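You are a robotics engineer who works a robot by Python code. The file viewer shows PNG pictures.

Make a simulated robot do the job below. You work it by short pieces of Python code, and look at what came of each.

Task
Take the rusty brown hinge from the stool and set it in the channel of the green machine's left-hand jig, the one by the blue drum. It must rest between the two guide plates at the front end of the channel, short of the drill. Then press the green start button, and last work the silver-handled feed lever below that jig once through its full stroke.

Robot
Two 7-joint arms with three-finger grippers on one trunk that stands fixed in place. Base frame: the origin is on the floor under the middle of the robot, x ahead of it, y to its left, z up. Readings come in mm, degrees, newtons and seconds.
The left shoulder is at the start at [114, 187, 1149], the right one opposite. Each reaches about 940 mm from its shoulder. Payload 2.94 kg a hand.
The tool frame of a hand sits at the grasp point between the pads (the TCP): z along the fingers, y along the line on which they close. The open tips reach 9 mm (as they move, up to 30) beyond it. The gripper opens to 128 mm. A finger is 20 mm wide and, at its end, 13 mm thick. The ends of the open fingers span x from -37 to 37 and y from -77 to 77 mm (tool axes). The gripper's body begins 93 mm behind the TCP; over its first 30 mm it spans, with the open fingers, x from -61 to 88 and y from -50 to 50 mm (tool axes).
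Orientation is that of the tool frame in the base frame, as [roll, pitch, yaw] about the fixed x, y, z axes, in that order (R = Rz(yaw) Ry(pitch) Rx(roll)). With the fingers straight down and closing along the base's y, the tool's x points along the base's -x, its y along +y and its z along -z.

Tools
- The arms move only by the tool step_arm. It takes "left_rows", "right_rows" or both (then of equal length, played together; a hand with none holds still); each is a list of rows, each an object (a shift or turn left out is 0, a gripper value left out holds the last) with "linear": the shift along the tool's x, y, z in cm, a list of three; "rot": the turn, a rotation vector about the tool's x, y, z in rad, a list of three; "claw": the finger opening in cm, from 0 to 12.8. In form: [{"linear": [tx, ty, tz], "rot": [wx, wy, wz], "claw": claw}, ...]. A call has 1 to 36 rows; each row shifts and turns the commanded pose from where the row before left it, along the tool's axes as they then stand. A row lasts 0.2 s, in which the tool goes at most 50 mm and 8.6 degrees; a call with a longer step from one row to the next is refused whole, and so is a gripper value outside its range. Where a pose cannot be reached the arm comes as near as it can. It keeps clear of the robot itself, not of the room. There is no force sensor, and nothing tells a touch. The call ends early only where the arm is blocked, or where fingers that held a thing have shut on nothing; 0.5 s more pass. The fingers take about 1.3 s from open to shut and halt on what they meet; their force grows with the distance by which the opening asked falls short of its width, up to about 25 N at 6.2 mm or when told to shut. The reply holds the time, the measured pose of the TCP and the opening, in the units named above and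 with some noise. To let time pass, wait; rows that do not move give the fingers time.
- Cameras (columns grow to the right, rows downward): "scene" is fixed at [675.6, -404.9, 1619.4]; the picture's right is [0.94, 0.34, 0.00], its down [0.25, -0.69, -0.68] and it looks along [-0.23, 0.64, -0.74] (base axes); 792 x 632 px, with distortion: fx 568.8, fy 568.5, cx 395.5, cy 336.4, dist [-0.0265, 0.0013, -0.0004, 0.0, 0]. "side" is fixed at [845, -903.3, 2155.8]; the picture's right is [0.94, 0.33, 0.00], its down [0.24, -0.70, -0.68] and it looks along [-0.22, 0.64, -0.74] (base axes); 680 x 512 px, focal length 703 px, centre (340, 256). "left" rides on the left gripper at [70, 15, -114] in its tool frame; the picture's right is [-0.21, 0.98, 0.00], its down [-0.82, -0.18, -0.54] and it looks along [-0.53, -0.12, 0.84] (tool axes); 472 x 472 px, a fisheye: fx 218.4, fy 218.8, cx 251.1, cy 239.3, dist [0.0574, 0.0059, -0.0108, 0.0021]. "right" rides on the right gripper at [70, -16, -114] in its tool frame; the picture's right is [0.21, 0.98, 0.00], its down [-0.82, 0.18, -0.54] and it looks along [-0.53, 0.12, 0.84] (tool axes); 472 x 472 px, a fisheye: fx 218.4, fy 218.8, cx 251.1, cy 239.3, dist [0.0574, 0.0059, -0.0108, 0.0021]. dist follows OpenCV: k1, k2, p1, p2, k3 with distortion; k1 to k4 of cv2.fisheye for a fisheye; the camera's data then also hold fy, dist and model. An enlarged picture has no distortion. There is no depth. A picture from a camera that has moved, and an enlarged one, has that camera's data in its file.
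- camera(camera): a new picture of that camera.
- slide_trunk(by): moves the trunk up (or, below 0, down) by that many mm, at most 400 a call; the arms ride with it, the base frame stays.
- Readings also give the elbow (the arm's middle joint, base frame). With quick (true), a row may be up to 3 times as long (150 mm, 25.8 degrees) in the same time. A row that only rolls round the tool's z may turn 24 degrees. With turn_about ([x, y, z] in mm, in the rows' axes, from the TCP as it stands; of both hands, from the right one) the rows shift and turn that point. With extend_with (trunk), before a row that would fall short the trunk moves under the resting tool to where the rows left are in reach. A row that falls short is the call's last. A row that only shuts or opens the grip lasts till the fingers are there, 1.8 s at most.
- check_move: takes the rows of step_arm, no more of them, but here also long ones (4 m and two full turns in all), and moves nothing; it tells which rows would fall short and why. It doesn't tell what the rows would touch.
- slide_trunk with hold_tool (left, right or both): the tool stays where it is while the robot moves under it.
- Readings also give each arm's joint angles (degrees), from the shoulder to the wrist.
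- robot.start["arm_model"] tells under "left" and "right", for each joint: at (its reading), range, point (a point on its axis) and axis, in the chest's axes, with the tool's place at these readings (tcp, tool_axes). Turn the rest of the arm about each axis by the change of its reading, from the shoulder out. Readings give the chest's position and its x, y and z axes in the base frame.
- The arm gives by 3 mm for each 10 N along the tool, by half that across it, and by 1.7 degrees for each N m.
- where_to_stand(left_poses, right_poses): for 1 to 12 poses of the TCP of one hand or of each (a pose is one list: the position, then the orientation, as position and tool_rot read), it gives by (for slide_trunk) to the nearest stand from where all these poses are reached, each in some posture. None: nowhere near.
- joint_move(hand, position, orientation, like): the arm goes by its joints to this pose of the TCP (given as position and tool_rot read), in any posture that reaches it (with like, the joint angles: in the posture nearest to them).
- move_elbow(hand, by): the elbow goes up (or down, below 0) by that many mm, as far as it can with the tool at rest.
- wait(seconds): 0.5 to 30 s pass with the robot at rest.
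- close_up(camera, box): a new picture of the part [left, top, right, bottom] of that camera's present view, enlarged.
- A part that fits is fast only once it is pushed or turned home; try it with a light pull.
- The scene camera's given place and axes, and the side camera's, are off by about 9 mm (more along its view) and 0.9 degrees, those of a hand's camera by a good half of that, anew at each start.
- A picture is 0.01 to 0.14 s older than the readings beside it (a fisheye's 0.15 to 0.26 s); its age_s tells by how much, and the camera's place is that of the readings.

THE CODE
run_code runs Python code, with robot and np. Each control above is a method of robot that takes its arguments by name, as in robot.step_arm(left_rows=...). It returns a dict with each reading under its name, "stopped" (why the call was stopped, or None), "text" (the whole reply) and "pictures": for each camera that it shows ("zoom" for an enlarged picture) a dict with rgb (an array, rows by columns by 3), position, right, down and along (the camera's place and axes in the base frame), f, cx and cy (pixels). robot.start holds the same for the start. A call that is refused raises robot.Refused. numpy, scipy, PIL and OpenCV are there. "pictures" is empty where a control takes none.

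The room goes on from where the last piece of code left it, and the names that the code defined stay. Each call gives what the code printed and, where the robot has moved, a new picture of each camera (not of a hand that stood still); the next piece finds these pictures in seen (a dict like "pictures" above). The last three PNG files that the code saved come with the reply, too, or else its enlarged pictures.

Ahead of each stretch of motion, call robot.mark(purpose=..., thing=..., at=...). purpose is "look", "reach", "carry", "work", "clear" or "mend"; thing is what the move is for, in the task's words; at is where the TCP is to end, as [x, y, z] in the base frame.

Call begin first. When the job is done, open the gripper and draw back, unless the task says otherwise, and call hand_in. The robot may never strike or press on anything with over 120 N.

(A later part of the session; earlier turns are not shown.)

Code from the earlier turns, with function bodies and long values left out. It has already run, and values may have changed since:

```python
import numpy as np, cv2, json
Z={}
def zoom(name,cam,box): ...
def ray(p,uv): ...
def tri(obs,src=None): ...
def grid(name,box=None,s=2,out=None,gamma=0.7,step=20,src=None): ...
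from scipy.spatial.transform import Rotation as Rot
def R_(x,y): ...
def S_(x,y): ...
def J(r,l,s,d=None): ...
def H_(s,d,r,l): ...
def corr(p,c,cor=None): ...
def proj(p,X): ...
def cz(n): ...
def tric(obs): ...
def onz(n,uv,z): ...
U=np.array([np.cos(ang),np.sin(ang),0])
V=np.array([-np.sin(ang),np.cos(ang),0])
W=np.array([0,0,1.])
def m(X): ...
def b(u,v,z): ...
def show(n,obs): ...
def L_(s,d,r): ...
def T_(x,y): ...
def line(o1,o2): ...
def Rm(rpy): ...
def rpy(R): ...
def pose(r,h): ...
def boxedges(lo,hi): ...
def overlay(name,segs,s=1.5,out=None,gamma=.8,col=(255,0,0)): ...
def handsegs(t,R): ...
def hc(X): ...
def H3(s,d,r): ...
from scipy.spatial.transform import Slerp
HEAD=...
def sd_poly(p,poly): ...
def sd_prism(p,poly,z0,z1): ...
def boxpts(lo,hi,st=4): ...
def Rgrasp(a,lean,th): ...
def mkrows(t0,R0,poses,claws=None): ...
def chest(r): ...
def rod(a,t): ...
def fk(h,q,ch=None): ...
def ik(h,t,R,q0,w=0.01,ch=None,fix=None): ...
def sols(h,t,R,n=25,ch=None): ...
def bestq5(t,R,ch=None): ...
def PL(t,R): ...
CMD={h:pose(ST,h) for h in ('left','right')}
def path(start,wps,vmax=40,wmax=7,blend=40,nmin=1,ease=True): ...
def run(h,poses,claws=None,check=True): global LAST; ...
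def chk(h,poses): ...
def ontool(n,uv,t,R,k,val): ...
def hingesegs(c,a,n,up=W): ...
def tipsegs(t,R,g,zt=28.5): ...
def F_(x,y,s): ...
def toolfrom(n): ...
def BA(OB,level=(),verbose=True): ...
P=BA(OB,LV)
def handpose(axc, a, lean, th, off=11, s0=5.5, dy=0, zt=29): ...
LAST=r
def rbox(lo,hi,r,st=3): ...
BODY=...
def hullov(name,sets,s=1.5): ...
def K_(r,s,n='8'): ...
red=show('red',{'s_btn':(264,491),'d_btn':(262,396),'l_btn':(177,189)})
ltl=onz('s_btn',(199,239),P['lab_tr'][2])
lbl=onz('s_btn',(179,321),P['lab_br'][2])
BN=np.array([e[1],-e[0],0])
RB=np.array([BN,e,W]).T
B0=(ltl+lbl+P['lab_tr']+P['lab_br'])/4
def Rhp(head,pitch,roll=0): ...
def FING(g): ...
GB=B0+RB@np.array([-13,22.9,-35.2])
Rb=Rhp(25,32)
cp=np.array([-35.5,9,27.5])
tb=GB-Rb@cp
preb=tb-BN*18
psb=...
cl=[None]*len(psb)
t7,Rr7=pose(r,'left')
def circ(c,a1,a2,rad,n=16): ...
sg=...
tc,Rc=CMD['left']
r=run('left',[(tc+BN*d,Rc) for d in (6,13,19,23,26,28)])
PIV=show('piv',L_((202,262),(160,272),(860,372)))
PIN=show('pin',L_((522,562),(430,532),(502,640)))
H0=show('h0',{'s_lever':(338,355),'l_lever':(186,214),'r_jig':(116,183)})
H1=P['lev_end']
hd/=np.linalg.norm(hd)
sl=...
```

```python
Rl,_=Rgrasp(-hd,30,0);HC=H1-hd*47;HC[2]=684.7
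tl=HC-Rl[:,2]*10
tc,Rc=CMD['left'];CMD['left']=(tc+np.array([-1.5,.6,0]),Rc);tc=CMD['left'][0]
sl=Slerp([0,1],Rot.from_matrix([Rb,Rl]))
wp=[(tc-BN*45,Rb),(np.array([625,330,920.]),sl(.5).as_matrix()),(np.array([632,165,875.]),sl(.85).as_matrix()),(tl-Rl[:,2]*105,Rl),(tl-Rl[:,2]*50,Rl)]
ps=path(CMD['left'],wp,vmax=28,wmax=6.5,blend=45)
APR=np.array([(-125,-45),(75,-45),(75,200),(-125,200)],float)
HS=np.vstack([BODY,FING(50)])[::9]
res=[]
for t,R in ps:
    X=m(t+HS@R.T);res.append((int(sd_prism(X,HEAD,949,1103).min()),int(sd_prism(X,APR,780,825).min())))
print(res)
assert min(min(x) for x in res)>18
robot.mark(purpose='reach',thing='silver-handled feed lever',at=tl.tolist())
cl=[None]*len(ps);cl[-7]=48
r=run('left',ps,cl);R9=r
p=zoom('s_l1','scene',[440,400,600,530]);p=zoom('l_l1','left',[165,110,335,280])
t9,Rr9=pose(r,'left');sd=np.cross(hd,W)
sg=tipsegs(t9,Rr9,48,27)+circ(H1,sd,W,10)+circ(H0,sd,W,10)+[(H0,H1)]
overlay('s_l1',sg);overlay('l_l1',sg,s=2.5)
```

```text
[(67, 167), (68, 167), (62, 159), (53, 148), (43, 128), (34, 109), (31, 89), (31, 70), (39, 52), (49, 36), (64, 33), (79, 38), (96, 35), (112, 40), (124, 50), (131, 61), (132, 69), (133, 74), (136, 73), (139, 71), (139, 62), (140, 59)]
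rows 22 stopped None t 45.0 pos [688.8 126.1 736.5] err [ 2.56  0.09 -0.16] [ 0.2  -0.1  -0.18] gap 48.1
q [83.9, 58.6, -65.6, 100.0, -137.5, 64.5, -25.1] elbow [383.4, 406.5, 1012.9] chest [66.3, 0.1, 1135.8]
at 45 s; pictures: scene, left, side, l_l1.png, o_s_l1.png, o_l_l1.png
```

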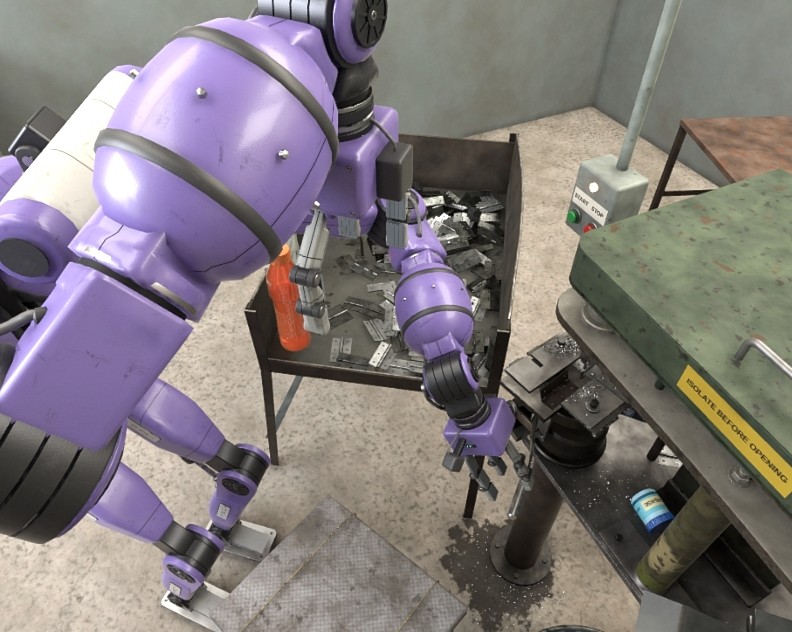

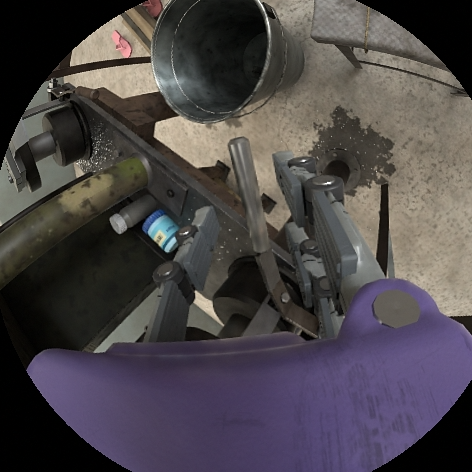

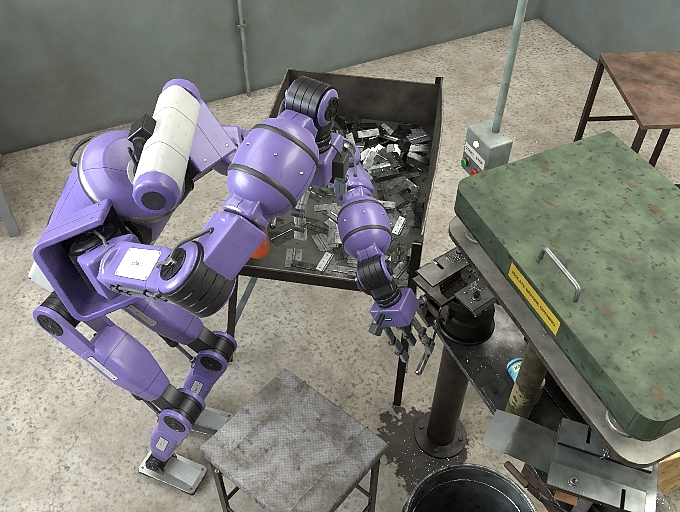

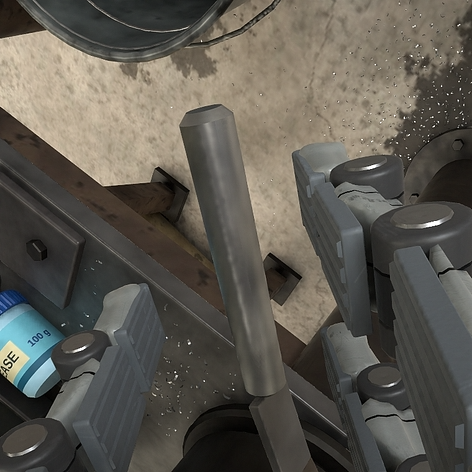

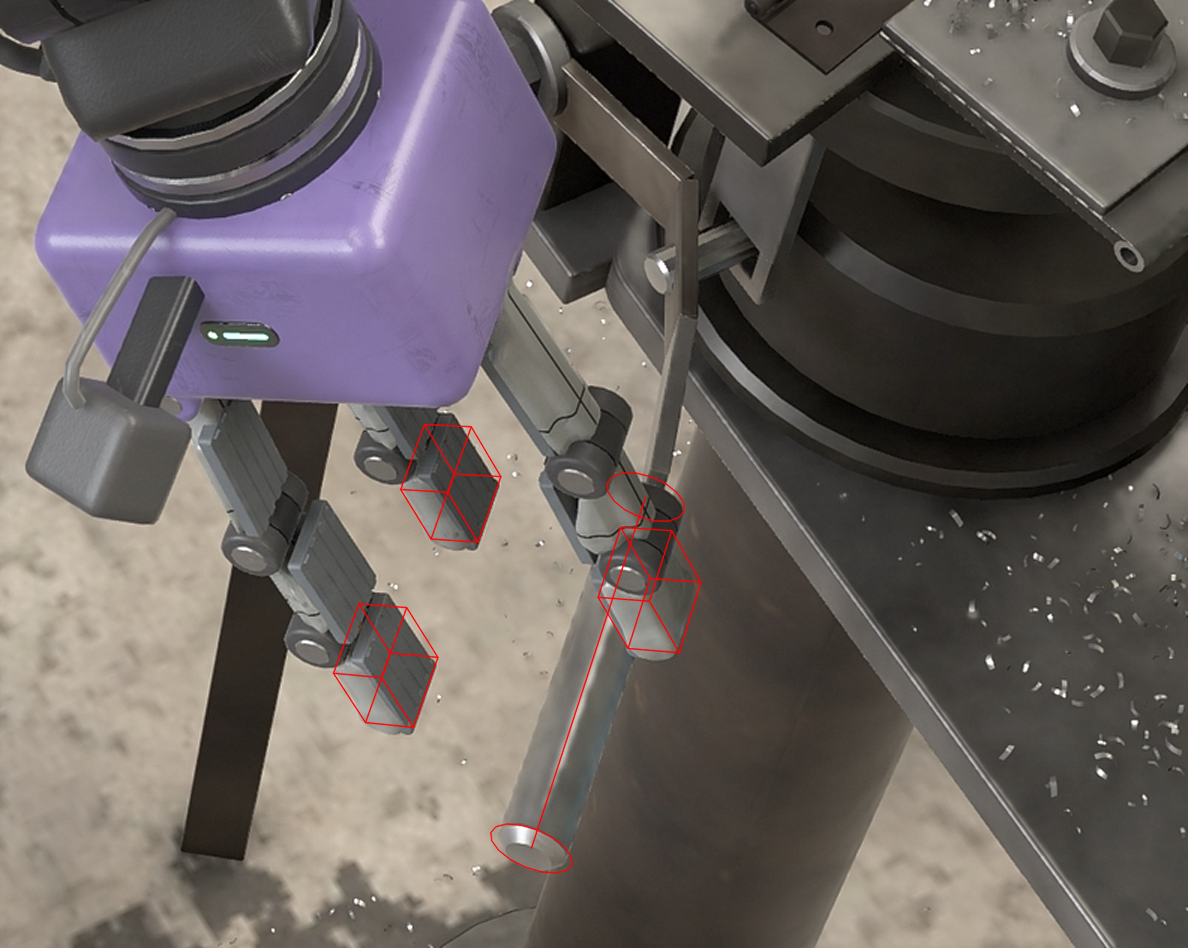

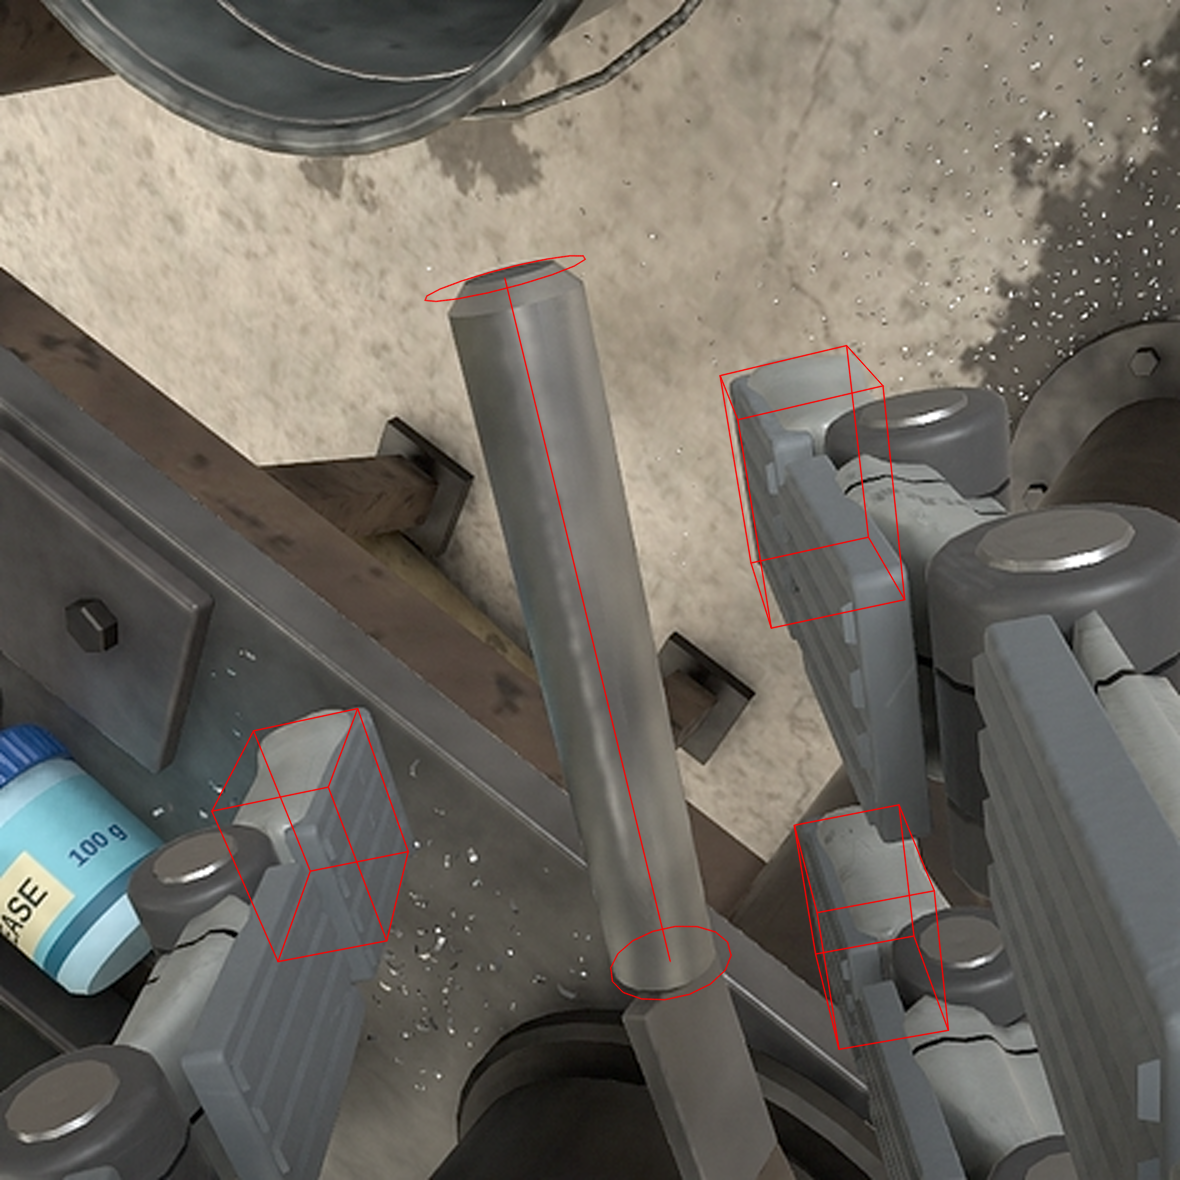

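```python
CMD['left']=(t9+np.array([-.3,0,-.5]),Rl)
ps=path(CMD['left'],[(tl,Rl)],vmax=14)
robot.mark(purpose='reach',thing='silver-handled feed lever',at=tl.tolist())
r=run('left',ps+[ps[-1]],[None]*(len(ps)-2)+[30,None,0]);R10=r
p=zoom('s_l2','scene',[470,330,640,530]);p=zoom('s_j11','scene',[510,340,610,415]);p=zoom('s_link1','scene',[495,390,575,470])
```

```text
rows 7 stopped None t 47.8 pos [711.8 122.5 694.5] err [ 0.65 -1.46  1.14] [ 0.1  -0.16  0.32] gap 16.3
q [83.1, 53.7, -66.9, 90.7, -139.0, 59.7, -28.2] elbow [386.4, 384.2, 994.6] chest [66.2, 0.1, 1135.8]
at 48 s; pictures: scene, left, side, s_l2.png, s_j11.png, s_link1.png
```

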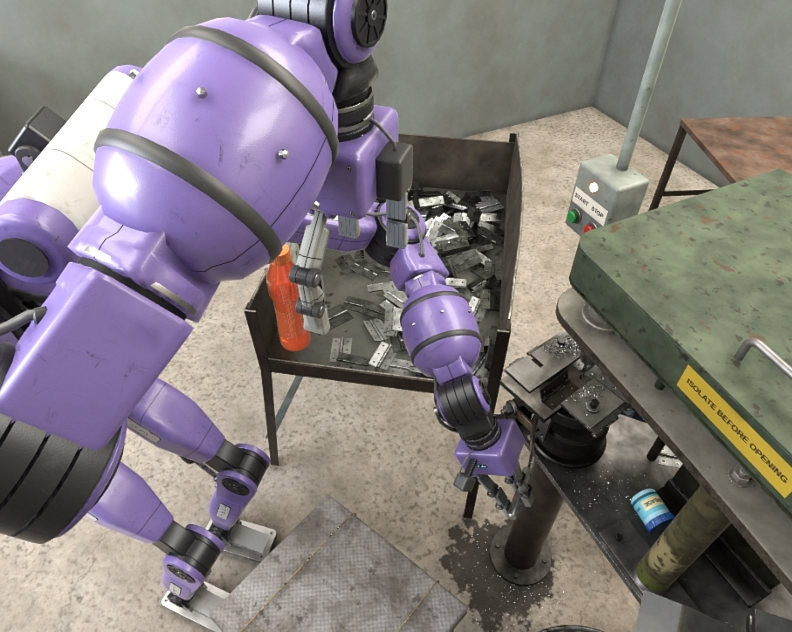

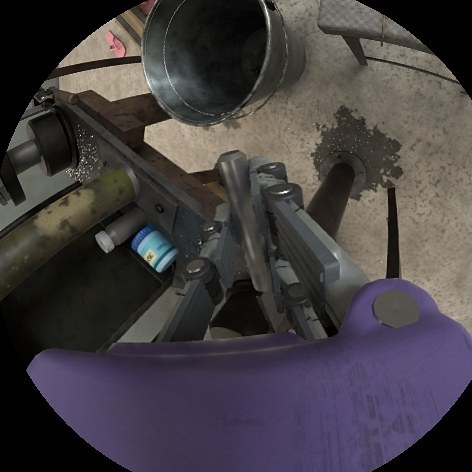

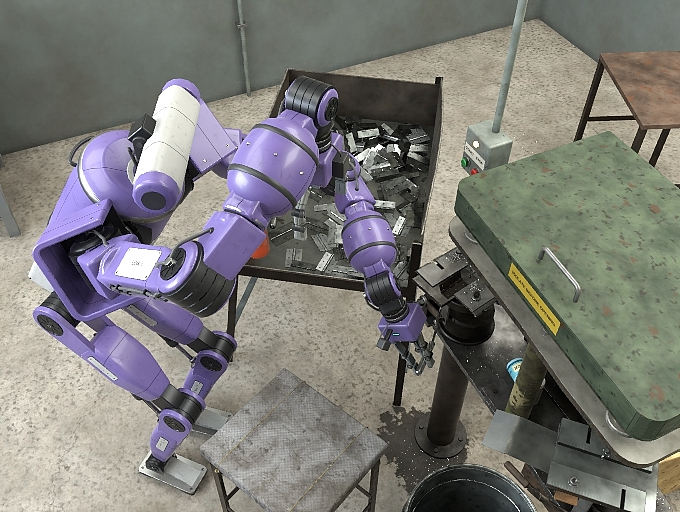

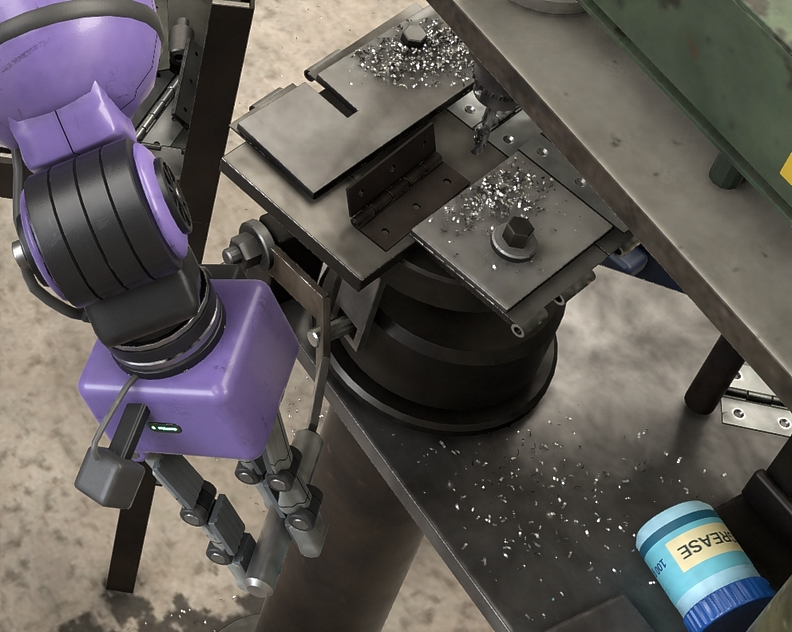

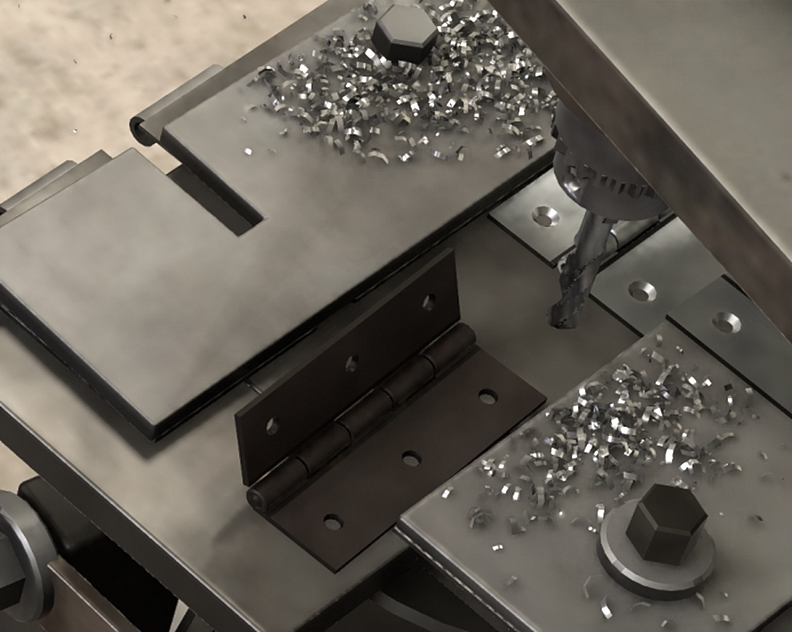

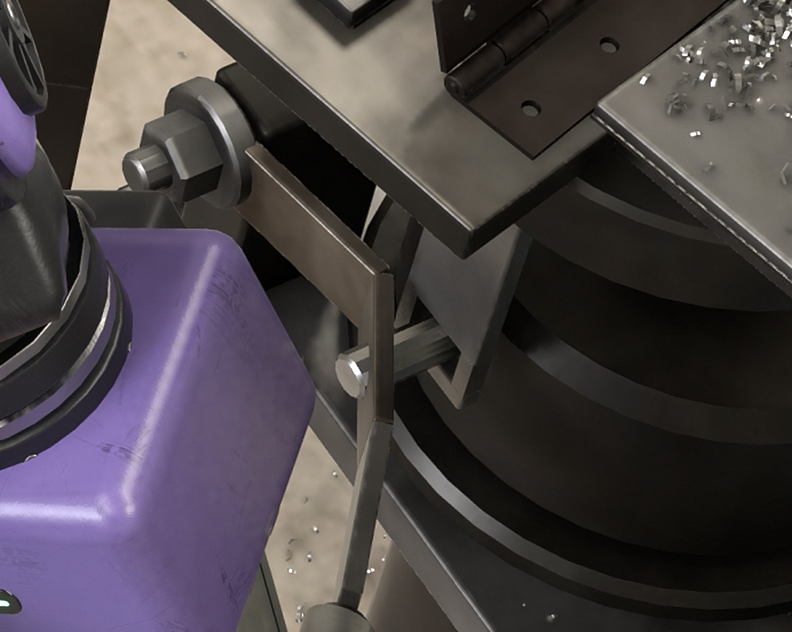

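```python
def arc(a):
    Q=Rot.from_rotvec(-V*np.radians(a)).as_matrix();return PIV+Q@(tl-PIV),Q@Rl
def track(n0,n1,uv,h=18):
    a=cv2.cvtColor(Z[n0]['rgb'],cv2.COLOR_RGB2GRAY);c=cv2.cvtColor(Z[n1]['rgb'],cv2.COLOR_RGB2GRAY)
    u,v=int(round(uv[0])),int(round(uv[1]));s=cv2.matchTemplate(c,a[v-h:v+h+1,u-h:u+h+1],cv2.TM_CCOEFF_NORMED)
    _,mx,_,l=cv2.minMaxLoc(s);return np.array(l)+h+(np.array(uv)-[u,v]),mx
def state(k):
    zoom('s_link'+k,'scene',[495,390,575,470]);zoom('s_jj'+k,'scene',[510,340,610,415])
    uv,s=track('s_link1','s_link'+k,(348,374),16)
    X=ontool('s_link'+k,uv,PIV,np.array([U,V,W]).T,1,(PIN-PIV)@V);print('pin',X,'angle',np.degrees(np.arctan2(X[2],X[0])).round(2),round(s,2))
    X0=onz('s_j11',(660,530),812);uv,s=track('s_j11','s_jj'+k,(660,530),55)
    zs=np.linspace(-20,30,501);e=np.linalg.norm(proj(cz('s_jj'+k),X0+zs[:,None]*W)-uv,axis=1);print('jig rise',zs[e.argmin()].round(2),e.min().round(1),round(s,2))
robot.mark(purpose='work',thing='silver-handled feed lever',at=arc(11)[0].tolist())
r=run('left',[arc(a) for a in (.7,2,3.6,5.2,6.8,8)])
state('2')
```

```text
rows 6 stopped None t 50.1 pos [708.8 122.8 700.2] err [ -0.15  -2.59 -12.83] [-0.7  -0.84  1.69] gap 16.6
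q [79.3, 56.4, -65.3, 95.9, -147.2, 55.4, -22.9] elbow [372.6, 403.8, 980.5] chest [68.6, 1.4, 1135.1]
pin [74.68 -1.17  2.27] angle 1.74 0.98
jig rise 2.2 0.6 0.98
at 50 s; pictures: scene, left, side, s_link2.png, s_jj2.png
```

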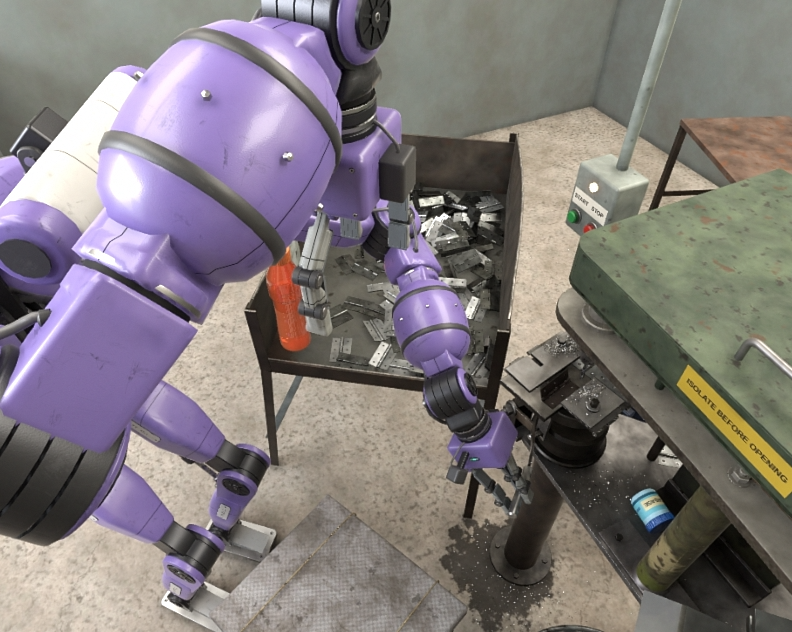

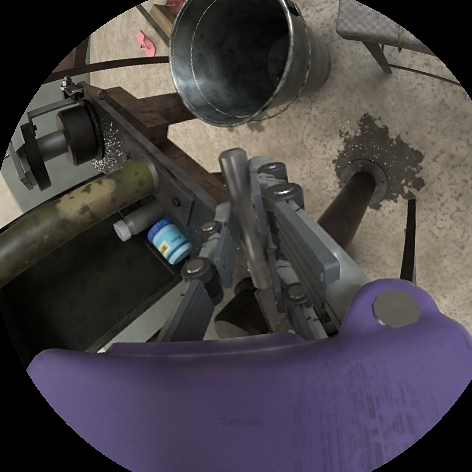

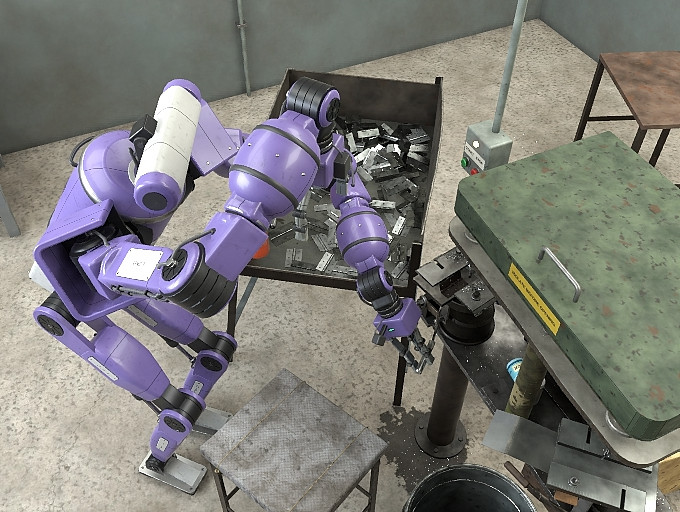

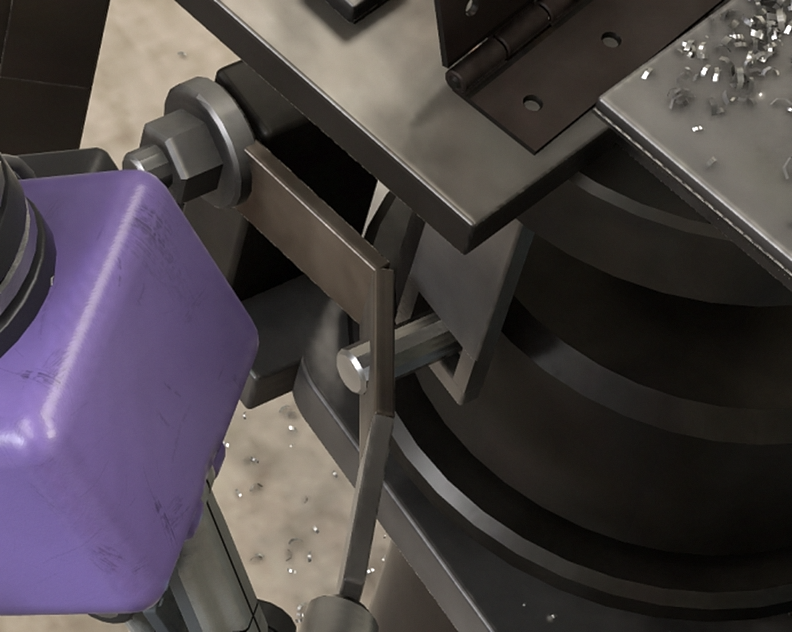

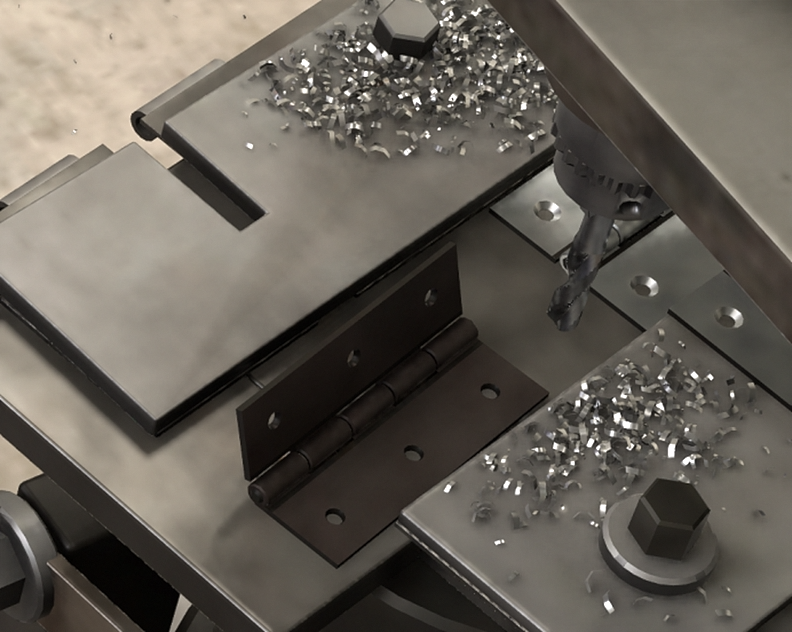

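```python
print(r['text'])
r=robot.wait(seconds=0.5);print(r['left_position'],r['left_finger_gap'],r['right_position'],r['chest axes'])
state('3')
p=zoom('l_g3','left',[185,135,325,305]);p=zoom('s_g3','scene',[470,460,550,530])
```

```text
time_s: 50.1
left_position: [708.8, 122.8, 700.2]
left_tool_rot: [-143.6, -2.1, -95.8]
left_finger_gap: 16.6
left_joint angles: [79.3, 56.4, -65.3, 95.9, -147.2, 55.4, -22.9]
left_elbow: [372.6, 403.8, 980.5]
right_position: [490.0, -20.6, 1254.6]
right_tool_rot: [180.0, -0.1, -180.0]
right_finger_gap: 128.1
right_joint angles: [148.1, 56.3, -64.0, 91.6, -58.0, 115.2, -101.0]
right_elbow: [401.6, -307.7, 1334.2]
left joints allow a turn about the tool's z of: [50.0, -230.0]
trunk travel left (down, up): [-340.0, 207.0]
chest position: [68.6, 1.4, 1135.1]
chest axes: [[0.8423, 0.0, -0.539], [0.0, 1.0, 0.0], [0.539, 0.0, 0.8423]]
[708.7, 122.8, 700.4] 16.6 [490.1, -20.7, 1254.3] [[0.8423, 0.0, -0.539], [0.0, 1.0, 0.0001], [0.539, -0.0001, 0.8423]]
pin [74.68 -1.17  2.27] angle 1.74 0.98
jig rise 2.2 0.6 0.99
at 54 s; pictures: scene, side, s_jj3.png, l_g3.png, s_g3.png
```

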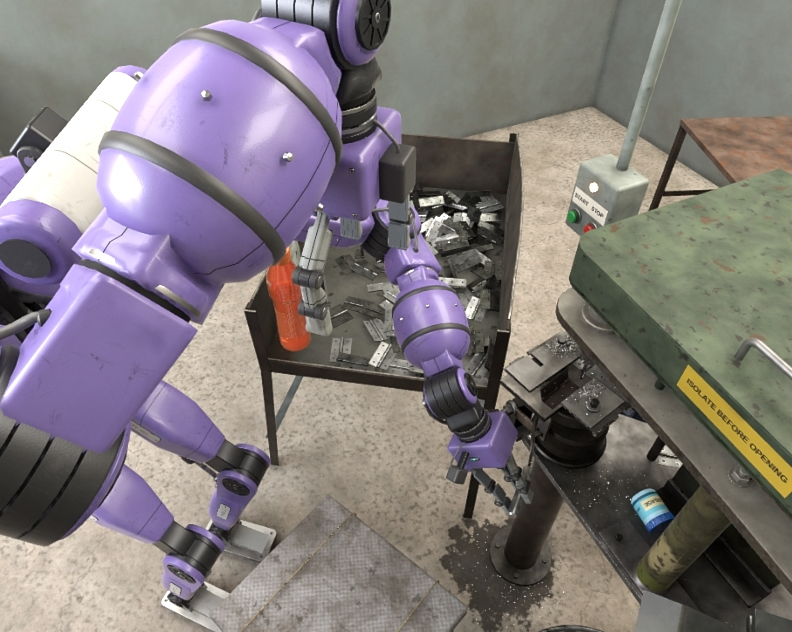

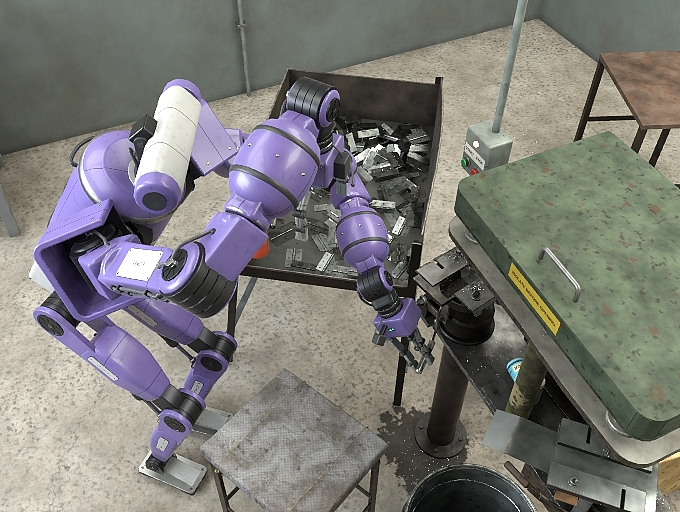

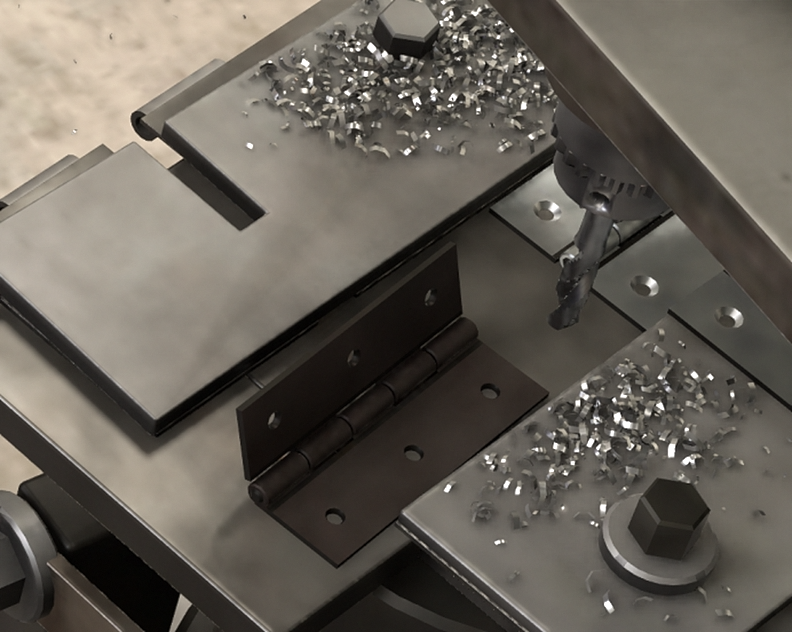

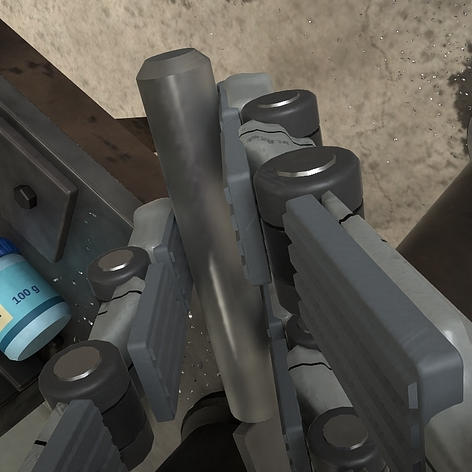

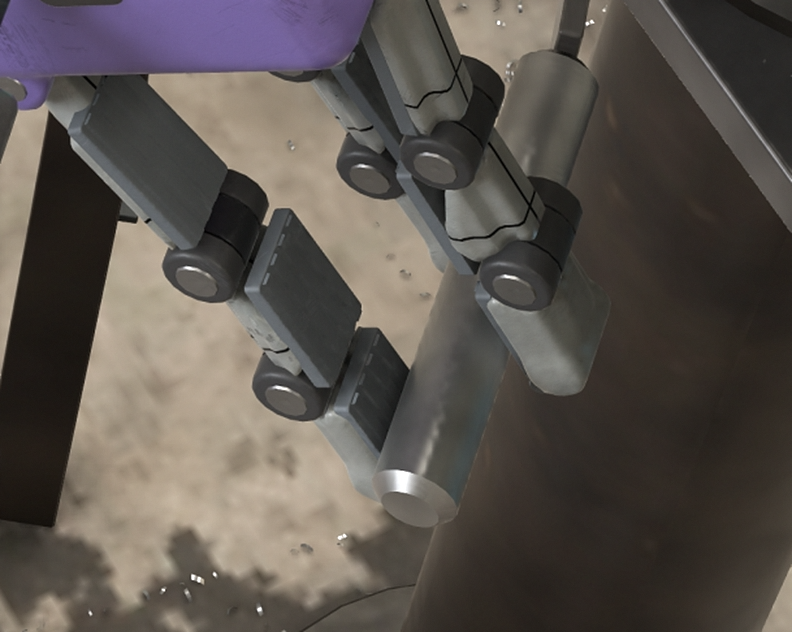

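```python
tc,Rc=CMD['left']
r=run('left',[(tc+W*2.5,Rc),(tc+W*5,Rc)])
state('4')
```

```text
rows 2 stopped None t 56.8 pos [708.2 124.2 705.9] err [ -0.75  -1.19 -12.13] [-0.99 -0.8   1.41] gap 16.6
q [79.4, 56.8, -65.0, 96.5, -146.5, 55.8, -23.0] elbow [373.4, 407.6, 988.0] chest [68.6, 1.5, 1135.1]
pin [74.71 -1.17  3.64] angle 2.79 0.98
jig rise 3.5 0.1 0.99
at 57 s; pictures: scene, left, side, s_link4.png, s_jj4.png
```

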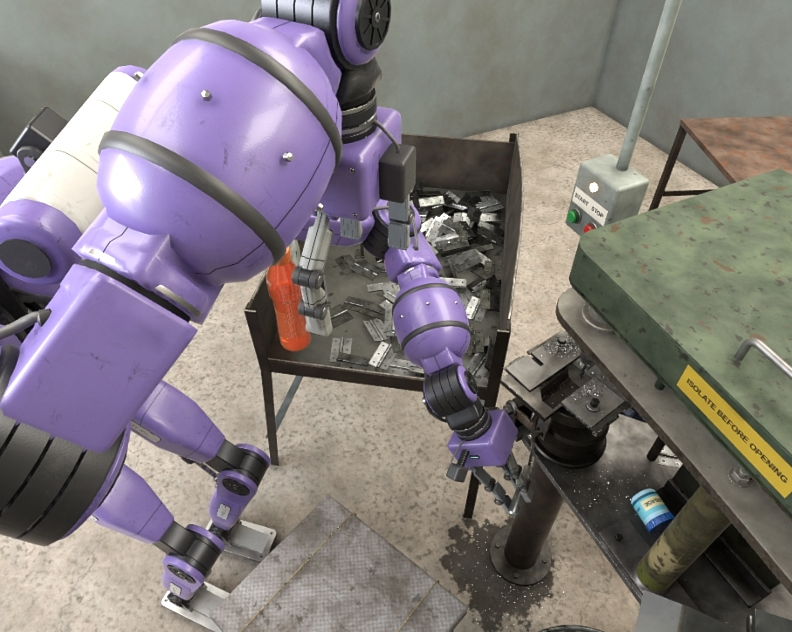

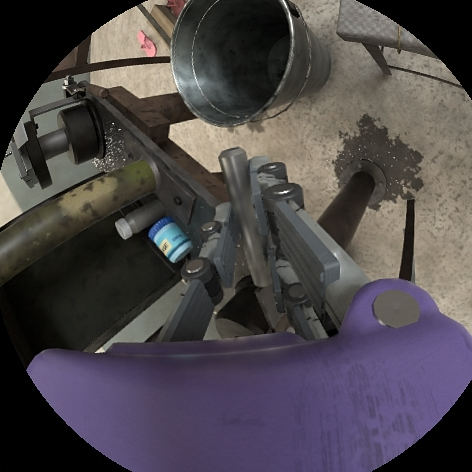

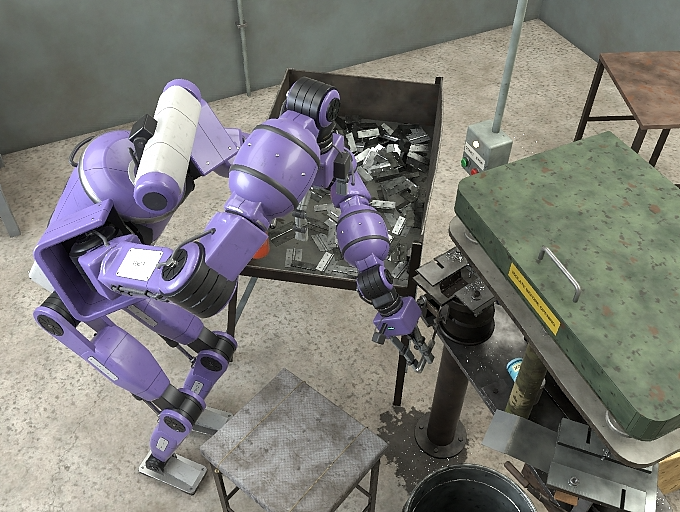

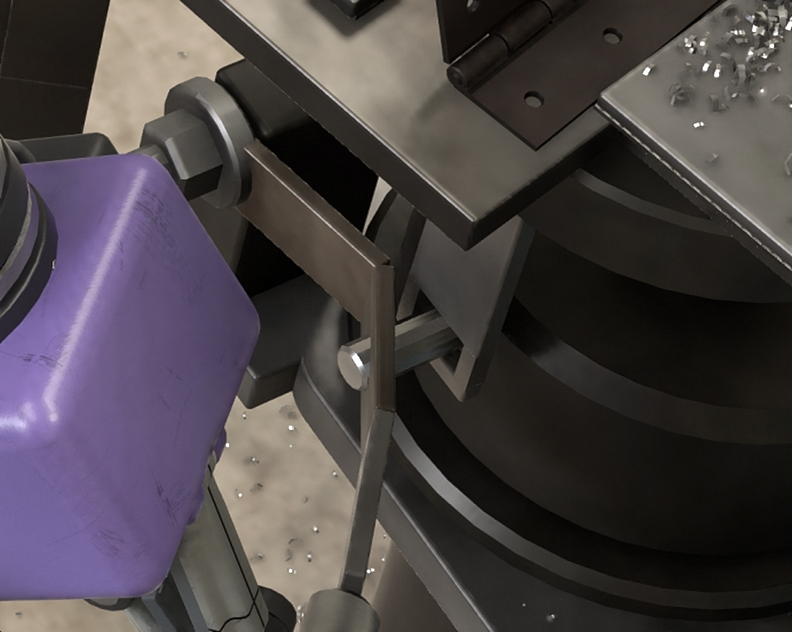

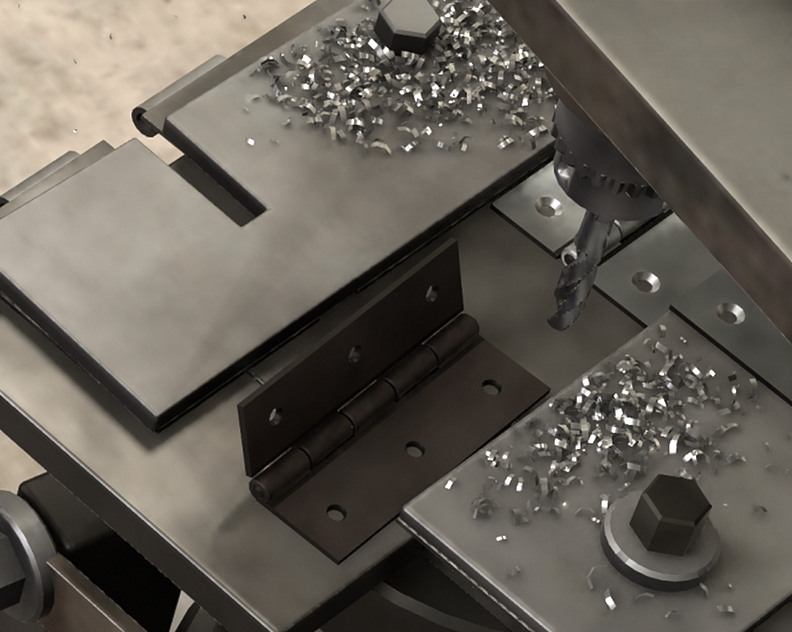

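```python
p=zoom('l_g4','left',[185,135,325,305]);p=zoom('s_g4','scene',[470,460,550,530])
def hend(a): return PIV+Rot.from_rotvec(-V*np.radians(a)).apply(H1-PIV)
def hcen(a): return PIV+Rot.from_rotvec(-V*np.radians(a)).apply(HC-PIV)
for n,a in (('l_g3',1.65),('l_g4',2.7)):
    t,R=toolfrom(n);print(n,t,R.T@(hend(a)-t),R.T@(hcen(a)-t))
t,R=pose(R10,'left');print(R.T@(hend(0)-t),R.T@(hcen(0)-t))
print(track('l_g3','l_g4',(174,62),30))
for uv in [(286,398),(517,289),(412,505),(550,70),(199,278)]:
    q,s=track('s_g3','s_g4',uv,30);print(uv,q-uv,s)
print(proj(cz('s_g4'),H1+W)-proj(cz('s_g4'),H1),proj(cz('s_g4'),H1+R[:,2])-proj(cz('s_g4'),H1),proj(cz('s_g4'),H1+R[:,1])-proj(cz('s_g4'),H1),proj(cz('s_g4'),H1+R[:,0])-proj(cz('s_g4'),H1))
t,R=toolfrom('l_g4');X=hend(2.7);print([proj(cz('l_g4'),X+R[:,k])-proj(cz('l_g4'),X) for k in range(3)])
```

```text
l_g3 [707.84 125.9  699.99] [48.06 -0.7  14.68] [ 1.06 -0.22 13.95]
l_g4 [706.98 125.41 705.06] [47.28  0.12 16.86] [ 0.27  0.6  16.28]
[45.63  0.58  9.75] [-1.36  1.26 10.61]
(array([174,  60]), 0.9793222546577454)
(286, 398) [ -1 -14] 0.9858995079994202
(517, 289) [  0 -15] 0.9863722920417786
(412, 505) [  2 -10] 0.9500388503074646
(550, 70) [ 2 -7] 0.9841670393943787
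(199, 278) [ -1 -15] 0.9860702753067017
[ 0.74 -2.3 ] [1.88 2.97] [-4.7 -0.6] [-1.48  4.5 ]
[array([-1.25, -4.8 ]), array([ 4.4 , -1.08]), array([ 0.38, -0.83])]
at 59 s; pictures: l_g4.png, s_g4.png
```

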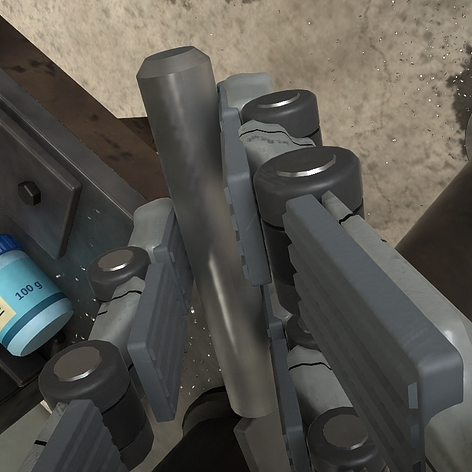

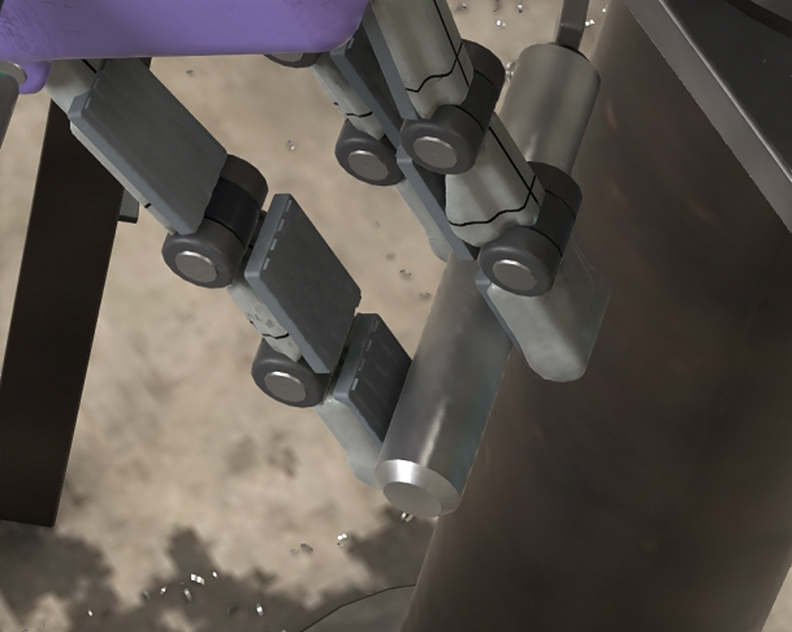

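```python
gp=np.array([0,0,16.]);tc,Rc=CMD['left'];lag=tc+Rc@gp-hcen(2.7);print(lag)
def lev(a,extra,lag,gp=gp):
    Q=Rot.from_rotvec(-V*np.radians(a)).as_matrix();R=Q@Rot.from_rotvec(hd*np.radians(extra)).as_matrix()@Rl
    return hcen(a)+lag-R@gp,R
Re=lev(7.5,7,lag)[1];print(Re[:,2],Rc[:,2]);sl=Slerp([0,1],Rot.from_matrix([Rc,Re]))
ps=[]
for f in (.15,.38,.62,.85,1):
    R=sl(f).as_matrix();ps.append((hcen(2.7+4.8*f)+lag-R@gp,R))
r=run('left',ps)
state('5');p=zoom('s_g5','scene',[470,455,550,525])
```

```text
[ 2.5   0.07 13.69]
[ 0.68 -0.1  -0.72] [ 0.6 -0.1 -0.8]
rows 5 stopped None t 62.8 pos [703.1 125.9 719.8] err [-3.52 -0.08 -9.25] [-1.4  -0.03 -0.26] gap 16.6
q [76.0, 58.2, -62.8, 101.2, -155.6, 55.7, -16.4] elbow [354.8, 418.4, 982.5] chest [68.6, 1.6, 1135.1]
pin [74.23 -1.17 10.14] angle 7.78 0.96
jig rise 9.7 0.2 0.98
at 64 s; pictures: scene, left, side, s_link5.png, s_jj5.png, s_g5.png
```

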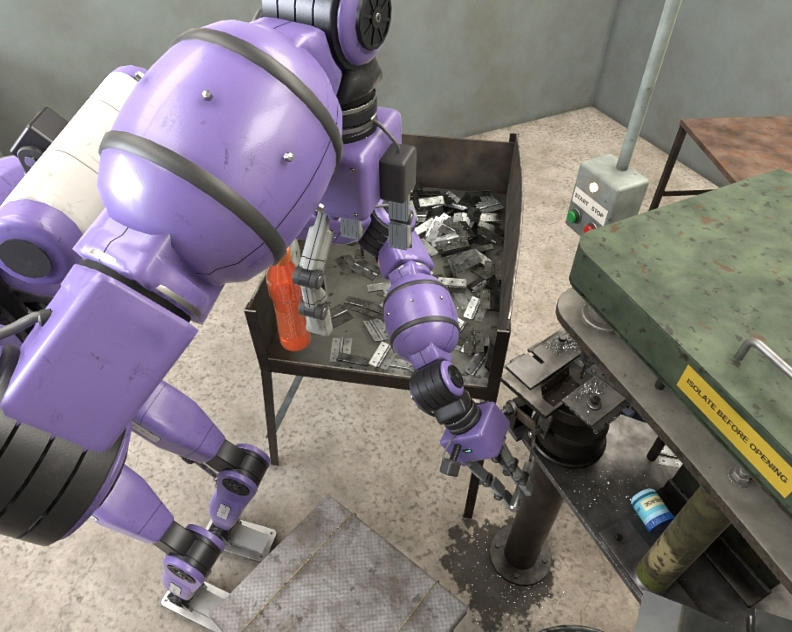

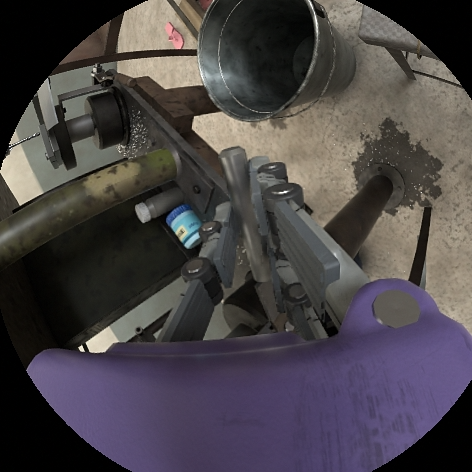

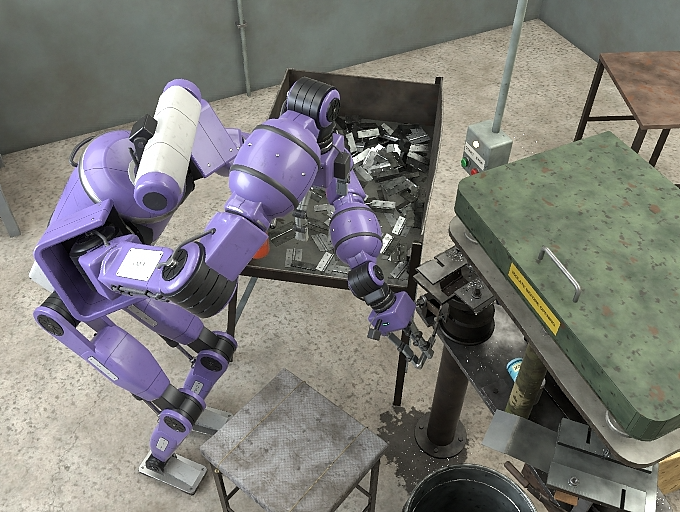

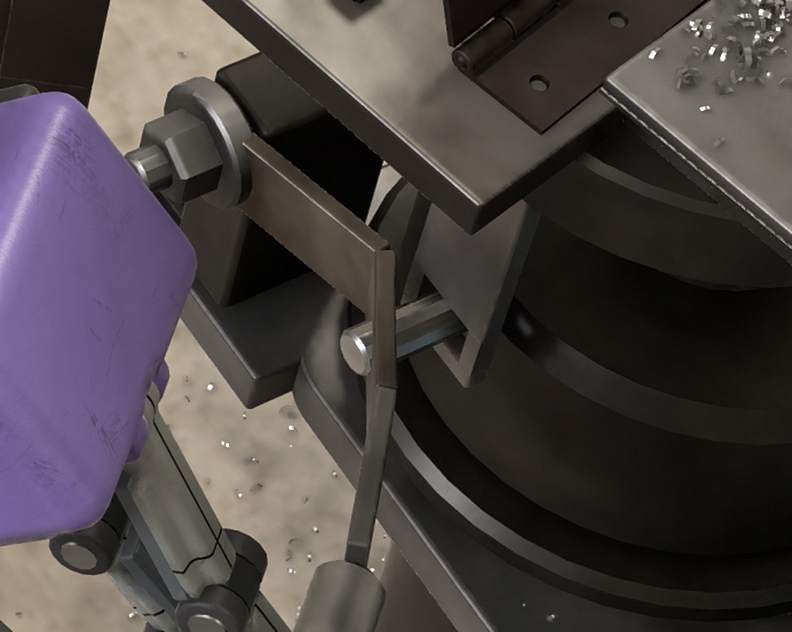

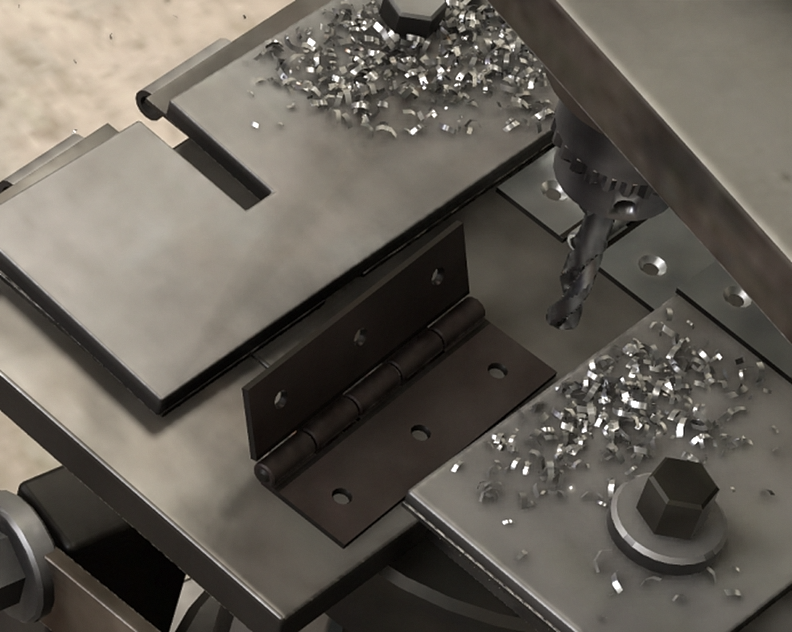

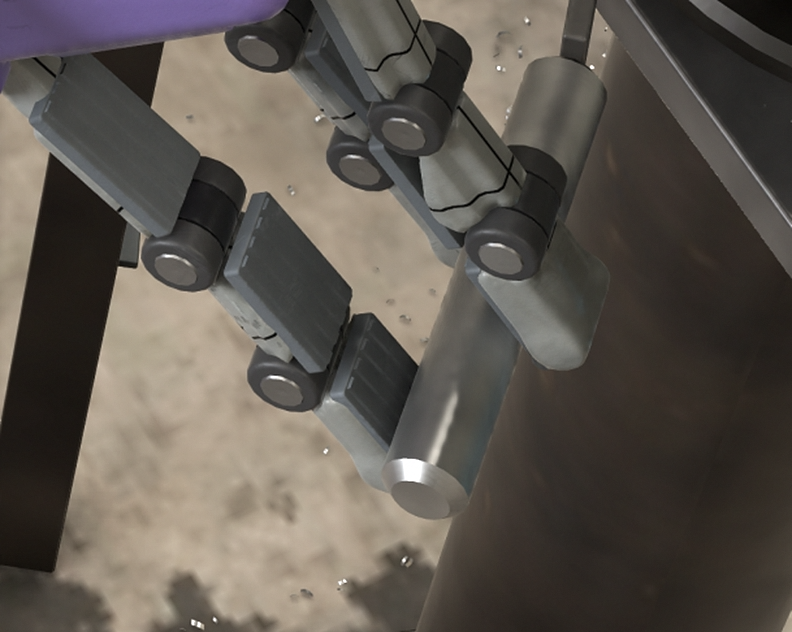

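```python
def grip(r,a):
    t,R=pose(r,'left');print('handle in tool',R.T@(hcen(a)-t))
grip(r,7.7)
ps=[lev(a,7-(a-7.5)*.6,lag) for a in (8.4,9.5,10.5)]
r=run('left',ps)
state('6');p=zoom('s_g6','scene',[470,455,550,525])
```

```text
handle in tool [-0.37  1.53 19.54]
rows 3 stopped None t 66.6 pos [703.6 126.8 727.4] err [-1.86 -0.17 -9.03] [-1.21 -0.53 -0.47] gap 16.6
q [75.3, 59.2, -61.9, 102.5, -156.1, 55.0, -15.5] elbow [351.4, 424.0, 984.5] chest [68.8, 1.8, 1135.1]
pin [73.78 -1.17 13.55] angle 10.41 0.95
jig rise 12.9 0.9 0.98
at 67 s; pictures: scene, left, side, s_link6.png, s_jj6.png, s_g6.png
```

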